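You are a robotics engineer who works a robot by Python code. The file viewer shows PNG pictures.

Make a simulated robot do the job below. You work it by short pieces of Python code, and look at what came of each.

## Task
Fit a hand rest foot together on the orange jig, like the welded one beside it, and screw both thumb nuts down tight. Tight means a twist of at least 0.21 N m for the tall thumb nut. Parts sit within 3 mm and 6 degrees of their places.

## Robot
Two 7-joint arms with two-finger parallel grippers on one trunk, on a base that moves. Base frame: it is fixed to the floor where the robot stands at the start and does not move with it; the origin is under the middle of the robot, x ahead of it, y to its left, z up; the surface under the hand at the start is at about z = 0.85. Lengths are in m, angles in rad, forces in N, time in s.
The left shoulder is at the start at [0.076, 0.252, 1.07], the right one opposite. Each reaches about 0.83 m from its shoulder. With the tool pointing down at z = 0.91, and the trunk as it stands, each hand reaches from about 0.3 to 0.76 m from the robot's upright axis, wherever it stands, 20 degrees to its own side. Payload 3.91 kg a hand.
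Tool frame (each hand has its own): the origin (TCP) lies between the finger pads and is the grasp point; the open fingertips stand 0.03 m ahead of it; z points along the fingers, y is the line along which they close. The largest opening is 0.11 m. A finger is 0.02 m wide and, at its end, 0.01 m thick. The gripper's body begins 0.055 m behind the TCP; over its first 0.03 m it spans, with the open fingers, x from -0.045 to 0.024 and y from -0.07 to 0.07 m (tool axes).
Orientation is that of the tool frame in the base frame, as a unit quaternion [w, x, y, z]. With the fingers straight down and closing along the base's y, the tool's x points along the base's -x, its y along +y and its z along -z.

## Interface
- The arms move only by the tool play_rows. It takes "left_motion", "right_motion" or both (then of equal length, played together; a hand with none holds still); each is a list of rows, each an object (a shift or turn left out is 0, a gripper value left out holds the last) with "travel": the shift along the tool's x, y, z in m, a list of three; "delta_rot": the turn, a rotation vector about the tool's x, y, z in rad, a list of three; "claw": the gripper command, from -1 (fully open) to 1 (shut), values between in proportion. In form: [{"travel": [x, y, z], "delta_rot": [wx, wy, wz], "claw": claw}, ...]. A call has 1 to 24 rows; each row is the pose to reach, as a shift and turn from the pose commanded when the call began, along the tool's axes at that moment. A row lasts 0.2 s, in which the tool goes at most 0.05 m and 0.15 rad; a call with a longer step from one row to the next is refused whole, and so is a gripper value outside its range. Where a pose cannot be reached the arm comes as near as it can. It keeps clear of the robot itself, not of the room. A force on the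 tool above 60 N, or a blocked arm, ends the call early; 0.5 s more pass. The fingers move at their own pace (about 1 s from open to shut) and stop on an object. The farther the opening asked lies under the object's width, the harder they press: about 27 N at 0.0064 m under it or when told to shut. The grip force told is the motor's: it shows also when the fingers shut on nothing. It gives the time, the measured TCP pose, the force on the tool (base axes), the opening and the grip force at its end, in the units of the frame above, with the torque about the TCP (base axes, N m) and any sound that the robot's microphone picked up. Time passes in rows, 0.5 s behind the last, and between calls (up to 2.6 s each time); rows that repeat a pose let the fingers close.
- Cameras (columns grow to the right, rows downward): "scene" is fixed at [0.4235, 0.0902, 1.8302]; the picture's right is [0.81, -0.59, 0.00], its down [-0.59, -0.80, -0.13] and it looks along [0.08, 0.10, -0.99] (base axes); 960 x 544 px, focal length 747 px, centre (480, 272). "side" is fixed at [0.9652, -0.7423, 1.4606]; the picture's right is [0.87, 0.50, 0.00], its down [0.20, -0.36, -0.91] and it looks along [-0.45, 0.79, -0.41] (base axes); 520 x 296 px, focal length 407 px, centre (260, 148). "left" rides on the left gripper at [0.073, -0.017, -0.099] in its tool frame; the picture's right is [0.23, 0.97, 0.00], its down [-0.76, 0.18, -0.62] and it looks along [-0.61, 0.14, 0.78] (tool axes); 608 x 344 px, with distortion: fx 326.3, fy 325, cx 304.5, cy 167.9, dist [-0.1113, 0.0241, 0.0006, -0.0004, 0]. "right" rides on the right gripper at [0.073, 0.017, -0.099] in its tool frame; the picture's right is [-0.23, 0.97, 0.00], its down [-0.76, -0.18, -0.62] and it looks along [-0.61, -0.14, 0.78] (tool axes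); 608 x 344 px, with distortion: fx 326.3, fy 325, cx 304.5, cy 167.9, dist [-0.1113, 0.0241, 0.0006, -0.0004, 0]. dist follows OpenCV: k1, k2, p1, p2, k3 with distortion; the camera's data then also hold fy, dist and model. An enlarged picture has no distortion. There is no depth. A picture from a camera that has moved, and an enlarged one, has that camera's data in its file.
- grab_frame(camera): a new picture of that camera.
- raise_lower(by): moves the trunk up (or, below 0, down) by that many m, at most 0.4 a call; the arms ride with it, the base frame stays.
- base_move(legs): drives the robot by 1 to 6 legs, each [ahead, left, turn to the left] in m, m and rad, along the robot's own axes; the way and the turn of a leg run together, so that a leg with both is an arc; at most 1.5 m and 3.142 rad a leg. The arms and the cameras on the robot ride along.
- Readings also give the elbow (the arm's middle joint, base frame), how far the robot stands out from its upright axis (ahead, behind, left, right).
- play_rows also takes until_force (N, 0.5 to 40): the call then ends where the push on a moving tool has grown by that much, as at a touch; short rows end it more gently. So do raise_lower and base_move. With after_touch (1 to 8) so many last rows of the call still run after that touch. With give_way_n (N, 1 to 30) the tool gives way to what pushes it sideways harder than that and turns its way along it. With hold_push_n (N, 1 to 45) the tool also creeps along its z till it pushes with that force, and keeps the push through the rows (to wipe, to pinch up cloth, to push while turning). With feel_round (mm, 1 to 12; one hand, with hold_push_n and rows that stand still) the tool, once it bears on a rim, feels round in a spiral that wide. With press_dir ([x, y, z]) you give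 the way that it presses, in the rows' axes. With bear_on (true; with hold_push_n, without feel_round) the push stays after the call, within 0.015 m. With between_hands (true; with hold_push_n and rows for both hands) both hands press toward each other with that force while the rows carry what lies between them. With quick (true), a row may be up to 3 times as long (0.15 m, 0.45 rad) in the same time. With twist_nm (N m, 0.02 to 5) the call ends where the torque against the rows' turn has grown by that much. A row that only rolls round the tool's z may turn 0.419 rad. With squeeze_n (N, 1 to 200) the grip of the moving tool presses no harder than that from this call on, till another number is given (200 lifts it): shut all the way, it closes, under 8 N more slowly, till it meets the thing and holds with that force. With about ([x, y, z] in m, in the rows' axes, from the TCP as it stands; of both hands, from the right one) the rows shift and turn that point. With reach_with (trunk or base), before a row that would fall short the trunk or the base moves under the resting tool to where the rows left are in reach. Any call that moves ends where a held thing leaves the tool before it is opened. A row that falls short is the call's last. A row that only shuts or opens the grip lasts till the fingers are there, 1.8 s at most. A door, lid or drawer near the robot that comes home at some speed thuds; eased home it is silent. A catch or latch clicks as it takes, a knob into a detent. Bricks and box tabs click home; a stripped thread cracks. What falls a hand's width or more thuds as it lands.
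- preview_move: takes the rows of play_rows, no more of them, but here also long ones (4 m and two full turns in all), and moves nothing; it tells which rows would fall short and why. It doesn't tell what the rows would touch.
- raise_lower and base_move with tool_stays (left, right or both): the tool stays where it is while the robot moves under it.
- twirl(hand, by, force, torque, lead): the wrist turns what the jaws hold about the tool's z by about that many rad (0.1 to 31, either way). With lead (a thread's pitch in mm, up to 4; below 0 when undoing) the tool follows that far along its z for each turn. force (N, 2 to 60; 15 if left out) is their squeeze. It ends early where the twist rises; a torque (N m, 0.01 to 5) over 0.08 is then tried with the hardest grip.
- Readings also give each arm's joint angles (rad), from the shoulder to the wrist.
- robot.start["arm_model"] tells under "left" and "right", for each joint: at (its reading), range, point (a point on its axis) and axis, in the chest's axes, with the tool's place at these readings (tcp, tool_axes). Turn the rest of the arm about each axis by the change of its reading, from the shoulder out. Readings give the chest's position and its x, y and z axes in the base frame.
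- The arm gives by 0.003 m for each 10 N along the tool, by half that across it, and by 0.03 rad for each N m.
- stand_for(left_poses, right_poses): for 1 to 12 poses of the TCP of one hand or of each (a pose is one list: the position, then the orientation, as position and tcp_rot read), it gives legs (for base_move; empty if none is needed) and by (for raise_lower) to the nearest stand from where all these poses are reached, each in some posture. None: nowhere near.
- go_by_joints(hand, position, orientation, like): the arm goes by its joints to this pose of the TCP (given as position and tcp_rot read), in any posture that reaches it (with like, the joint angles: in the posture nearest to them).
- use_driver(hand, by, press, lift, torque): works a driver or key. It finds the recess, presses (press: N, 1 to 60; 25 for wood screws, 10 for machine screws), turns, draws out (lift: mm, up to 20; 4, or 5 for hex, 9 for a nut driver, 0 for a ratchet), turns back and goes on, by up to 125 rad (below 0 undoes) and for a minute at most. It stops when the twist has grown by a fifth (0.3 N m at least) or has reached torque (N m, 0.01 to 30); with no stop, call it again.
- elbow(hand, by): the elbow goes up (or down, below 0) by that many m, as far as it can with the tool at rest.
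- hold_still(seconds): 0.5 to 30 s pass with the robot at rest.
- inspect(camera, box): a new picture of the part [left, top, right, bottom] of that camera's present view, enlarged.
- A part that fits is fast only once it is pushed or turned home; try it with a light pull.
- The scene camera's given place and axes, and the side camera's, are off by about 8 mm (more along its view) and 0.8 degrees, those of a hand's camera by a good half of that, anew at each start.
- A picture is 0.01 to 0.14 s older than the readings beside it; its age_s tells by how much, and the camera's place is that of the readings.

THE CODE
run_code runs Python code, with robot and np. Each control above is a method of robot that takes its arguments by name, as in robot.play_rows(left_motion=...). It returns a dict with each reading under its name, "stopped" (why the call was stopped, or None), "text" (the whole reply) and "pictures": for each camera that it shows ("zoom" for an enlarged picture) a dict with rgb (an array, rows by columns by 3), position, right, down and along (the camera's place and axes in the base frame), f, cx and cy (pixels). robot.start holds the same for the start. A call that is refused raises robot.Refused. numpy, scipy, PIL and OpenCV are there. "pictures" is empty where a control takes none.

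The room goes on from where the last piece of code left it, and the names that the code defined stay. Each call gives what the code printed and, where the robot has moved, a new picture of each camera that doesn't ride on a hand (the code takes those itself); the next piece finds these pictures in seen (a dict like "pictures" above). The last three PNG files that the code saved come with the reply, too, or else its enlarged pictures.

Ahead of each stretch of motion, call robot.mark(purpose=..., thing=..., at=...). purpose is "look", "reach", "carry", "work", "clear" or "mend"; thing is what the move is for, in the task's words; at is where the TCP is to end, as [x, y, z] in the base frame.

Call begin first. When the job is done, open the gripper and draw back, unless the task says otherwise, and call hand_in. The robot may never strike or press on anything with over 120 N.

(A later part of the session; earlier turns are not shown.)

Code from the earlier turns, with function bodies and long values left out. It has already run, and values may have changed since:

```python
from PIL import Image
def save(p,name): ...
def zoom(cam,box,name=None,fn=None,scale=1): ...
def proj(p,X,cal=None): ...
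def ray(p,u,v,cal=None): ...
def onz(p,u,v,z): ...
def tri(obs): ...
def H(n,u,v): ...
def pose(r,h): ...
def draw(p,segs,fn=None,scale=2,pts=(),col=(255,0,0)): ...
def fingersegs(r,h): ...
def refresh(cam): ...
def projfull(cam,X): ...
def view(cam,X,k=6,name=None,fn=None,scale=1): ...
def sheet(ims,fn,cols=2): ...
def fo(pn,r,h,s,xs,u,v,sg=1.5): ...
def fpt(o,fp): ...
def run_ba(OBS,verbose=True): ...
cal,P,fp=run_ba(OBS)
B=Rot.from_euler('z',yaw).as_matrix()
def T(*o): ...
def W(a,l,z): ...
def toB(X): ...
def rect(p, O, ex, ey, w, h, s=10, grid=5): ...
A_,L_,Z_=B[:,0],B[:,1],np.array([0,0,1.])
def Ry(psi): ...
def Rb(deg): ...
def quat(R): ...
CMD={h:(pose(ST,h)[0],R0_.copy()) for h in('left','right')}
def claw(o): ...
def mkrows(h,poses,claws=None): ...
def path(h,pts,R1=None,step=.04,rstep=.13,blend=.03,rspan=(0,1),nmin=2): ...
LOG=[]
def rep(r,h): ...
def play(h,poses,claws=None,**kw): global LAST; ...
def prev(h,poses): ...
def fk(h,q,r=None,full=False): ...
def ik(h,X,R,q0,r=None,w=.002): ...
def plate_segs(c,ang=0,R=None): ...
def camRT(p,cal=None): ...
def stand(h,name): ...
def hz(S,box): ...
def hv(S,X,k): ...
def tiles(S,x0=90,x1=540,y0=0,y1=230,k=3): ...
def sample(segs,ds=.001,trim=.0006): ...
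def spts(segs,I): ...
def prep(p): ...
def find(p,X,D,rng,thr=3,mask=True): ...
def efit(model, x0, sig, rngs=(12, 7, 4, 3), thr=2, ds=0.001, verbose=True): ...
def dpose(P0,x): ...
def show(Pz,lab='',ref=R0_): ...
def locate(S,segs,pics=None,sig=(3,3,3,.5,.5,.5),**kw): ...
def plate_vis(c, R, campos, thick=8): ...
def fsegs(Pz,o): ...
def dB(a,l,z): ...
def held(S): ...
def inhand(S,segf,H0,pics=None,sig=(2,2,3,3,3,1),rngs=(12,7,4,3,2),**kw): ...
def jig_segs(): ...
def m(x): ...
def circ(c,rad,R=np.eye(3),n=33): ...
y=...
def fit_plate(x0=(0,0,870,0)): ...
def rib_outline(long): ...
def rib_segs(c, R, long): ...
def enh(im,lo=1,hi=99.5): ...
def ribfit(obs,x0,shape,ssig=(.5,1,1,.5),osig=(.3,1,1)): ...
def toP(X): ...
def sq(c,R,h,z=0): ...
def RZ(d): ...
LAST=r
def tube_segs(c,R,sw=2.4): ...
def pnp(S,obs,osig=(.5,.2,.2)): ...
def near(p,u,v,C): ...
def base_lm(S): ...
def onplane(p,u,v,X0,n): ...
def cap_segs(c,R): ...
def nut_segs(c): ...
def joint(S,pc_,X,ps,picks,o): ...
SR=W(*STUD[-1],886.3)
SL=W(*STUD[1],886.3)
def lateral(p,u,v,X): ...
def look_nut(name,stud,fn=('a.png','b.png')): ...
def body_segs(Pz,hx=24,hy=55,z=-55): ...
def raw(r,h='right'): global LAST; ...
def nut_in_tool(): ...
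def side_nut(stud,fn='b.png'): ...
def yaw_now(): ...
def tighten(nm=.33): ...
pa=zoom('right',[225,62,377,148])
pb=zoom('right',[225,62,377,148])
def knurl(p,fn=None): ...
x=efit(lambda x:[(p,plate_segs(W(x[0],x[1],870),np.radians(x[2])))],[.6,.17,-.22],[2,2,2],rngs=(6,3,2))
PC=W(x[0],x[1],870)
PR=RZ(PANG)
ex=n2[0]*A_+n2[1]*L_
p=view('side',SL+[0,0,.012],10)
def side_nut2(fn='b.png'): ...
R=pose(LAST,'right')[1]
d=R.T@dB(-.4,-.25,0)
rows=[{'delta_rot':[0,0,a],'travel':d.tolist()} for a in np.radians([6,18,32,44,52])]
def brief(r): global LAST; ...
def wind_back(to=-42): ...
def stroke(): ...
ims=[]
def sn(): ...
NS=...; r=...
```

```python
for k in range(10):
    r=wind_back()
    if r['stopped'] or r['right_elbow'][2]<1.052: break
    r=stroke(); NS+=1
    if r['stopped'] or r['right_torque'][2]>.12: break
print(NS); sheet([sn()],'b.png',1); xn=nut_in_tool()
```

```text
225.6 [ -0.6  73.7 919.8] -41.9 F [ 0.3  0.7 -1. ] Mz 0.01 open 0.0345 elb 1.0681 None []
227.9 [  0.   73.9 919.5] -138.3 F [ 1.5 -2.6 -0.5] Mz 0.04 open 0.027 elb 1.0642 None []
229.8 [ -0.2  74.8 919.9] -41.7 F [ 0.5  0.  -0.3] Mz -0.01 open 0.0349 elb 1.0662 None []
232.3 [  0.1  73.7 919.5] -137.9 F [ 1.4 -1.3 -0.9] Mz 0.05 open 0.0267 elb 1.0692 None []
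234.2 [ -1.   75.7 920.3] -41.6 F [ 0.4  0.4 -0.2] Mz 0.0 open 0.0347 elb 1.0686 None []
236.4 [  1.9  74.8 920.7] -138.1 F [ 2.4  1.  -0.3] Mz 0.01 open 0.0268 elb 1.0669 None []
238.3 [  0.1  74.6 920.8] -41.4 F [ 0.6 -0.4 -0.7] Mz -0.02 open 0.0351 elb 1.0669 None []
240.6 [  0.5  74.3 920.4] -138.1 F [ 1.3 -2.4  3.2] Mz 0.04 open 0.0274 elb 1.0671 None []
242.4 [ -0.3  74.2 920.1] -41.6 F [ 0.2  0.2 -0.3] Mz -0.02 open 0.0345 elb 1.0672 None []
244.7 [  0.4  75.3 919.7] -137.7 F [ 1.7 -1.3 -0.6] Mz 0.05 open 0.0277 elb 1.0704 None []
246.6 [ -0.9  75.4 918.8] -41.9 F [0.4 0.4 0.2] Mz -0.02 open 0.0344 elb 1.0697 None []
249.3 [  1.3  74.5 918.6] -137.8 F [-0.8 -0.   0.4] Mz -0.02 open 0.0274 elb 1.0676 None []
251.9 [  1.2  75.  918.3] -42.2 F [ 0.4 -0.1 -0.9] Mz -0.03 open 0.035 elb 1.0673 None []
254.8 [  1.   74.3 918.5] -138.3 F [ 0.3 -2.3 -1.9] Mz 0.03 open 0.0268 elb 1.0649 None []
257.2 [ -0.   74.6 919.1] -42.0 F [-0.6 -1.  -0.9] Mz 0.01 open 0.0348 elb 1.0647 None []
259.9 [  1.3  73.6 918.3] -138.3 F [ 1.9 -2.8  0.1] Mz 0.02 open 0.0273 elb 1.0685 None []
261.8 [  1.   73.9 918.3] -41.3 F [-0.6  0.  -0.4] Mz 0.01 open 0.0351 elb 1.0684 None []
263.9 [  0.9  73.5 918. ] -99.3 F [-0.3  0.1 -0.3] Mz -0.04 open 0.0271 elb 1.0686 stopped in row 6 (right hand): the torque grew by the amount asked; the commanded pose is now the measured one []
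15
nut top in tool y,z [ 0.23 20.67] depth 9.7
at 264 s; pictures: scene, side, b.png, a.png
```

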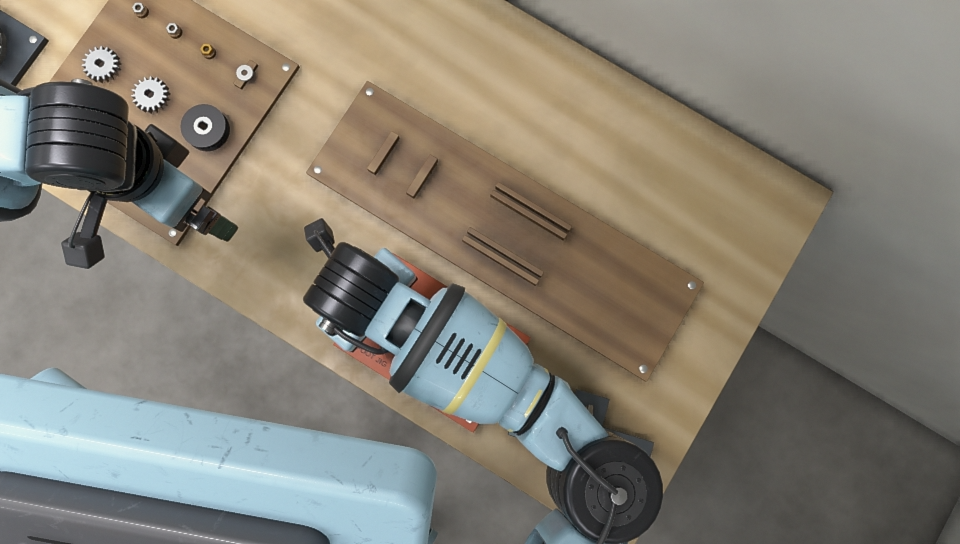

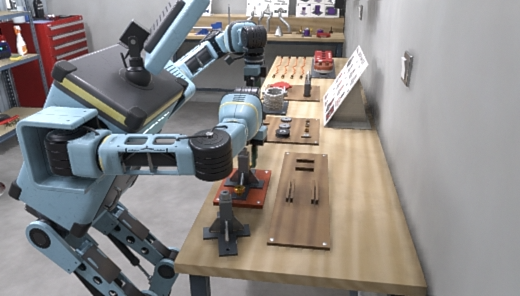

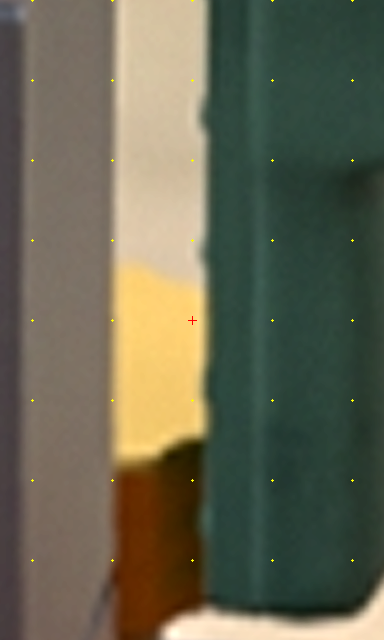

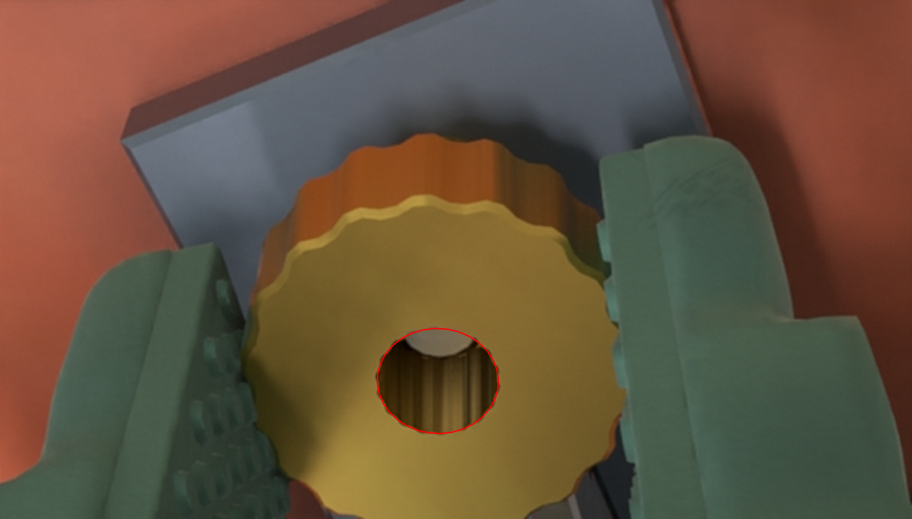

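```python
brief(robot.play_rows(right_motion=[{'claw':1}],squeeze_n=200))
ims=[knurl(zoom('right',[225,62,377,148]))]; Ms=[]
for k in range(8):
    r=brief(robot.play_rows(right_motion=[{'delta_rot':[0,0,np.radians(a)]} for a in(2.5,5)]))
    ims.append(knurl(zoom('right',[225,62,377,148]))); Ms.append(r['right_torque'][2])
    if r['stopped'] or Ms[-1]>=.36 or (len(Ms)>1 and np.mean(Ms[-2:])>=.30): break
sheet(ims,'a.png',1)
```

```text
264.5 [  0.9  73.6 918. ] -98.8 F [-0.3  1.  -0.1] Mz 0.09 open 0.0266 elb 1.0686 None []
[ 0.26 20.55]
265.2 [  1.   73.6 918. ] -103.6 F [0.  0.  0.1] Mz 0.18 open 0.0266 elb 1.0686 None []
[ 0.26 20.55]
265.9 [  1.   73.6 918. ] -108.2 F [ 1.3 -0.4  0.3] Mz 0.33 open 0.0266 elb 1.0686 None []
[ 0.26 20.53]
266.7 [  1.   73.4 917.9] -113.2 F [-1.5  2.3  0.1] Mz 0.29 open 0.0267 elb 1.0686 None []
[ 0.2  20.84]
at 267 s; pictures: scene, side, a.png
```

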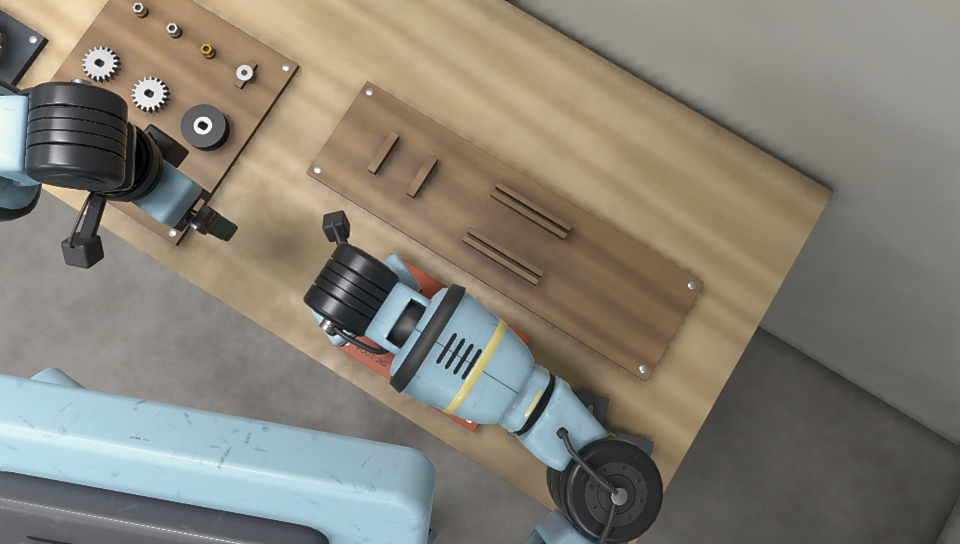

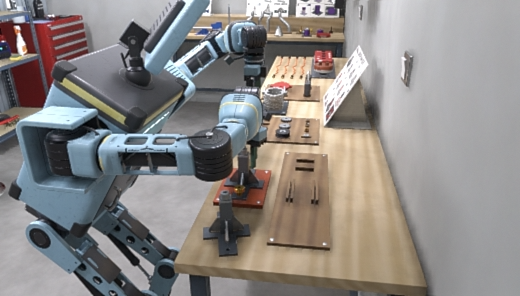

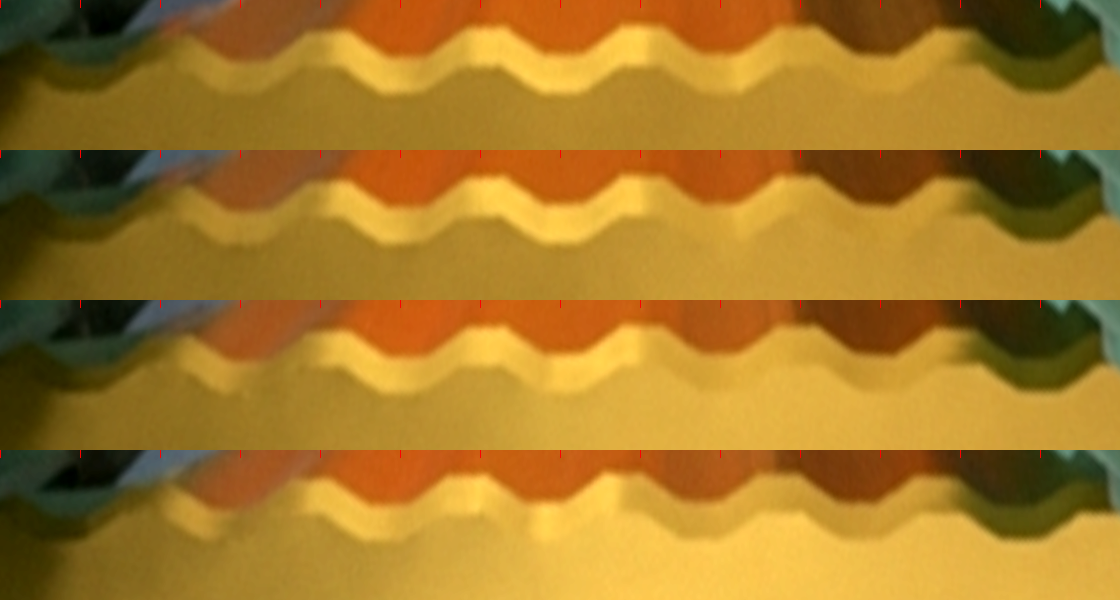

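```python
park=np.array([.44,-.15,1.10])
robot.mark(purpose='clear',thing='second thumb nut and the finished foot',at=park.tolist())
r=brief(robot.play_rows(right_motion=[{'claw':claw(.04)}]))
c,R=CMD['right']
ps=path('right',[c+[0,0,.15],park],Ry(.323),step=.042,blend=.04,rspan=(.3,1))
pr=prev('right',ps); assert 'every row' in pr['text']
r=play('right',ps,[claw(.04) if p[0][2]<1.03 else -1 for p in ps])
pa=view('scene',W(0,0,910),4); pb=view('side',W(0,-20,915),4.2)
x=efit(lambda x:[(pa,plate_segs(W(x[0],x[1],x[3]),np.radians(x[2]))[:1]),(pb,plate_segs(W(x[0],x[1],x[3]),np.radians(x[2]))[:1])],[.6,.17,-.22,870],[2,2,2,2],rngs=(4,3,2))
PC=W(x[0],x[1],870); PR=RZ(x[2])
y=efit(lambda y:[(q,[circ(W(*y),4.95),circ(W(*y),10.7)]) for q in(pa,pb)],[.8,0,981],[2,2,2],rngs=(4,3,2)); print('cap top over plate',y[2]-x[3],'sample',(P['sc_t'][2]-P['sa_FL'][2])*1000)
mod=plate_segs(PC,R=PR)[:1]+[circ(PC+[0,0,.1107],11),sq(PC+[0,0,.095],PR,15),circ(np.r_[SL[:2],.8955],14),circ(np.r_[SR[:2],.8955],14)]
draw(pa,mod,'a.png',1.4); draw(pb,[],'b.png',2.6)
p=view('scene',P['sc_t'],3); draw(p,[circ(P['sc_t'],11)],'c.png',1,pts=[P[k] for k in P if k.startswith('sa_')]);
```

```text
267.3 [  1.3  73.  917.9] -113.9 F [-0.6  0.   0.1] Mz 0.02 open 0.0404 elb 1.0686 None []
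Traceback (most recent call last):
  File "code75", line 7, in <module>
    pr=prev('right',ps); assert 'every row' in pr['text']
  File "code14", line 45, in prev
    r=robot.preview_move(**{h+'_motion':mkrows(h,poses)}); print(r['text']); return r
Refused: the rows must be a list of 1 to 24 entries
at 267 s; pictures: scene, side
```

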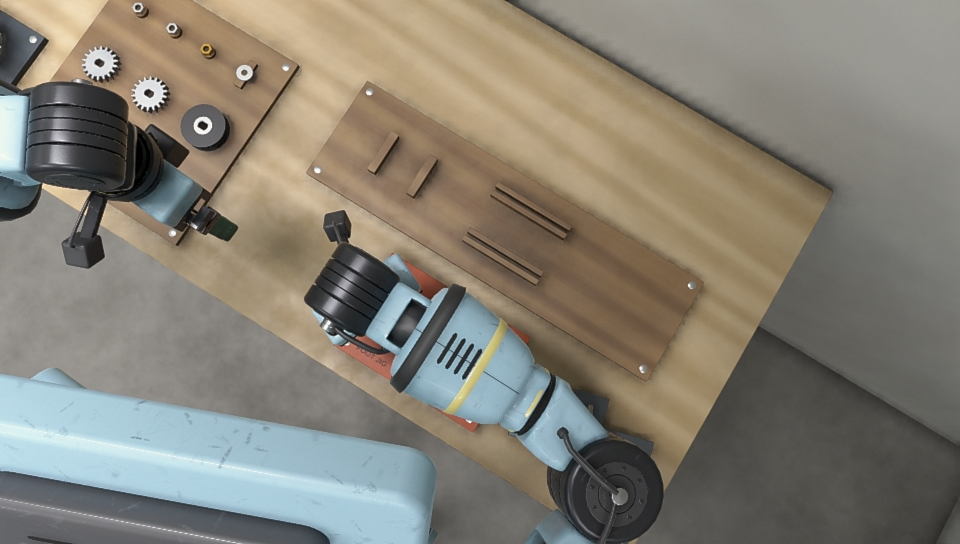

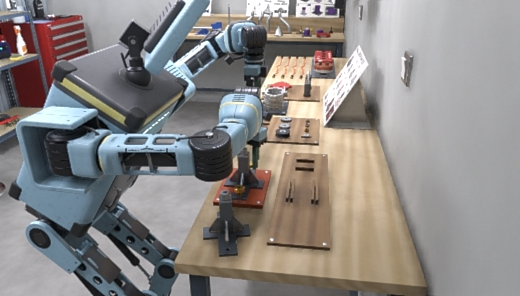

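```python
ps=path('right',[c+[0,0,.15],park],Rb(-70),step=.042,blend=.04,rspan=(.3,1)); print(len(ps))
pr=prev('right',ps); assert 'every row' in pr['text']
r=play('right',ps,[claw(.04) if p[0][2]<1.03 else -1 for p in ps])
pa=view('scene',W(0,0,910),4); pb=view('side',W(0,-20,915),4.2)
x=efit(lambda x:[(pa,plate_segs(W(x[0],x[1],x[3]),np.radians(x[2]))[:1]),(pb,plate_segs(W(x[0],x[1],x[3]),np.radians(x[2]))[:1])],[.6,.17,-.22,870],[2,2,2,2],rngs=(4,3,2))
PC=W(x[0],x[1],870); PR=RZ(x[2])
y=efit(lambda y:[(q,[circ(W(*y),4.95),circ(W(*y),10.7)]) for q in(pa,pb)],[.8,0,981],[2,2,2],rngs=(4,3,2)); print('cap top over plate',y[2]-x[3],'sample',(P['sc_t'][2]-P['sa_FL'][2])*1000)
mod=plate_segs(PC,R=PR)[:1]+[circ(PC+[0,0,.1107],11),sq(PC+[0,0,.095],PR,15),circ(np.r_[SL[:2],.8955],14),circ(np.r_[SR[:2],.8955],14)]
draw(pa,mod,'a.png',1.4); draw(pb,[],'b.png',2.6)
p=view('side',P['sc_t']-[0,0,.06],4); draw(p,[circ(P['sc_t'],11)],'c.png',2,pts=[P[k] for k in P if k.startswith('sa_')]);
```

```text
17
every row is in reach
t=271.2 right B=[ -75.4 -295.1 1099.2] cmd=[ -74.  -295.2 1100. ] yaw,tilt=[-70.01   0.08   0.41] F=[-0.3 -0.8 -0.5] M=[ 0.04 -0.01  0.02] open=0.1096 grip=0.1 q=[2.564, 1.066, -1.3, 2.11, -1.016, 1.986, -0.775] stopped=None
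    {"right joints allow a turn about the tool's z of": [3.84, -2.094]}
fit [  0.63   0.24  -0.18 869.65] n [569, 415] med px 0.51
fit [  0.16   0.17 980.66] n [64, 64] med px 0.35
cap top over plate 111.00441138180247 sample 110.67113763952774
at 271 s; pictures: scene, side, a.png, b.png, c.png
```

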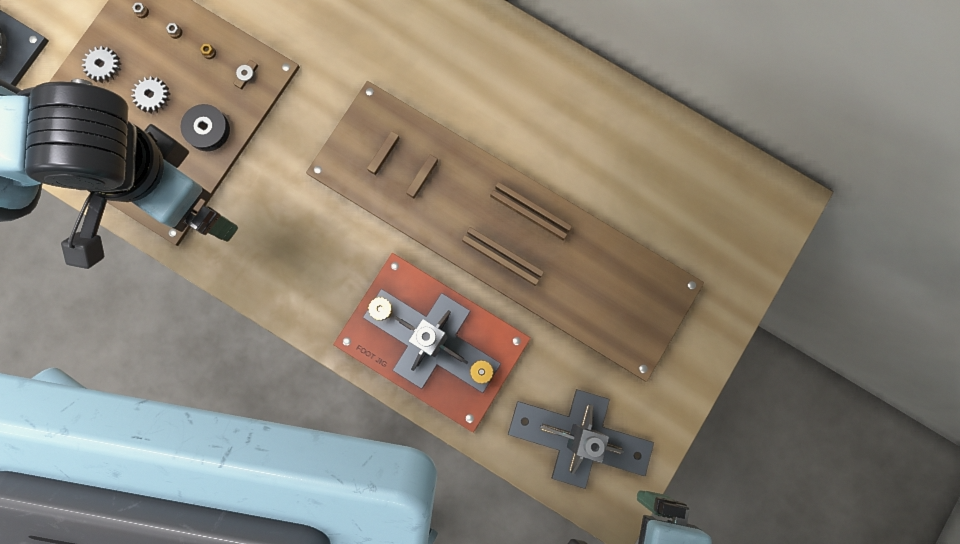

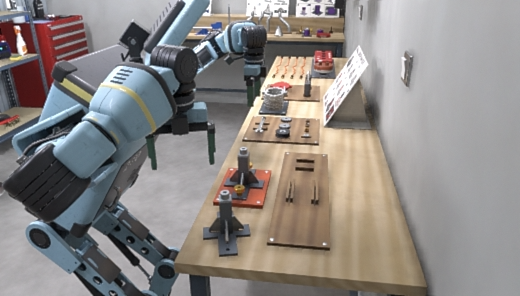

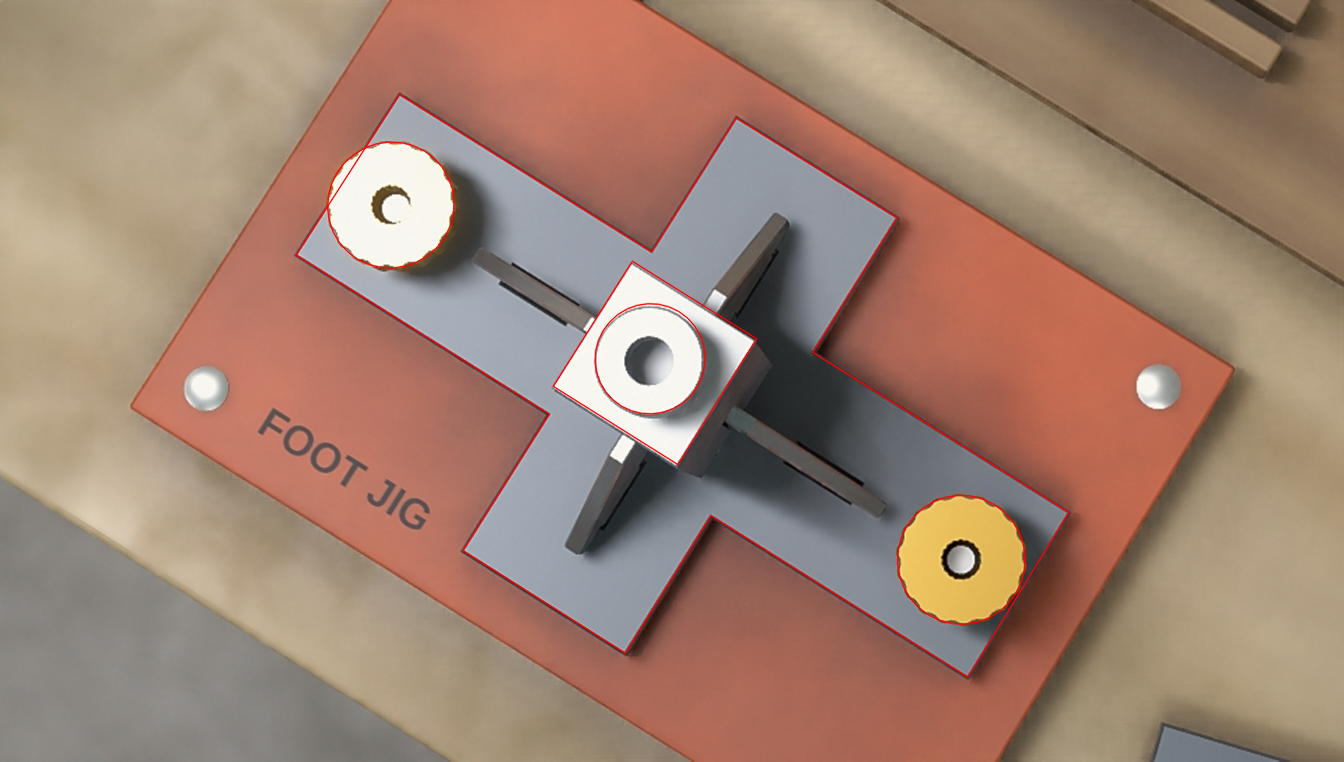

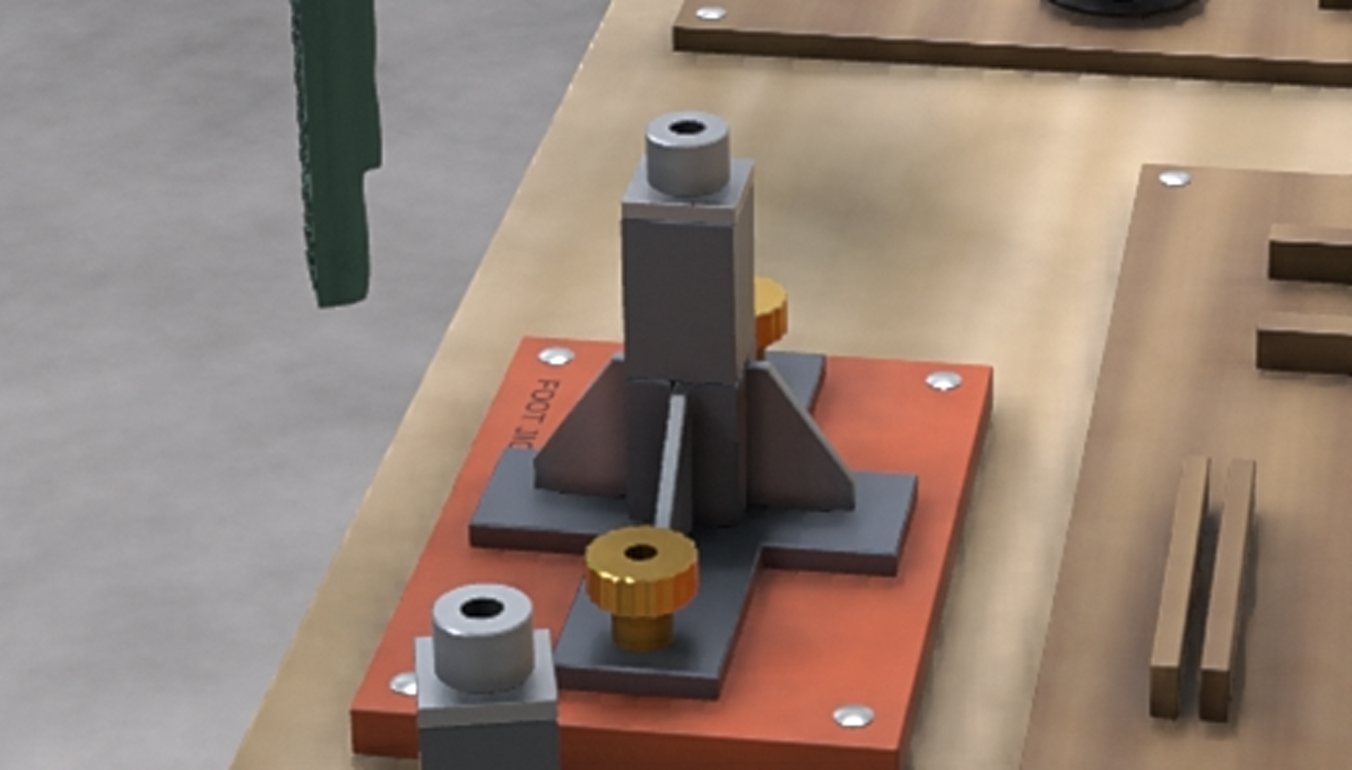

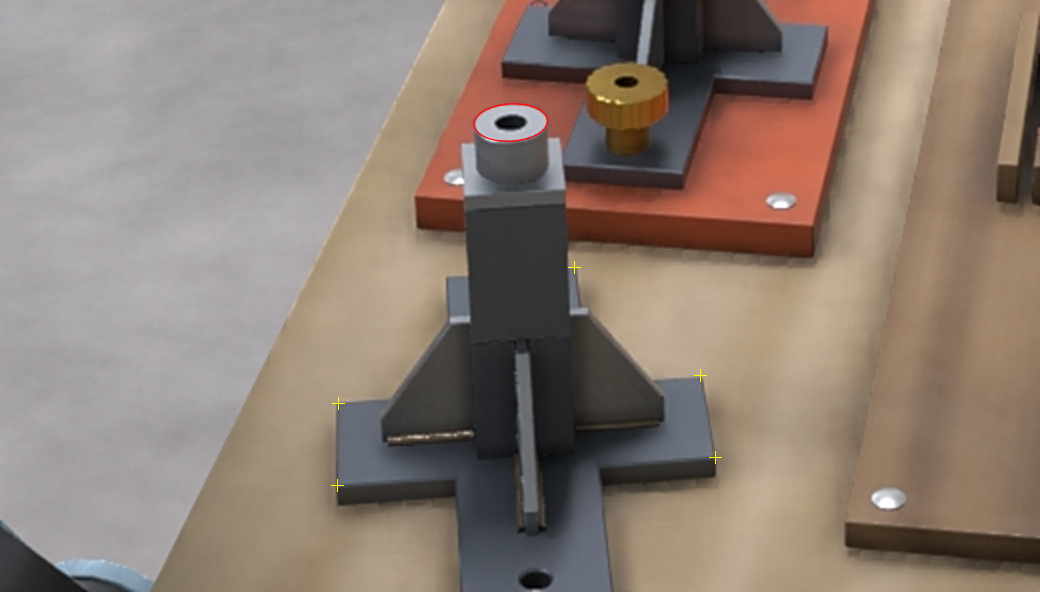

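Request:
hand_in()

```text
Handed in.
```

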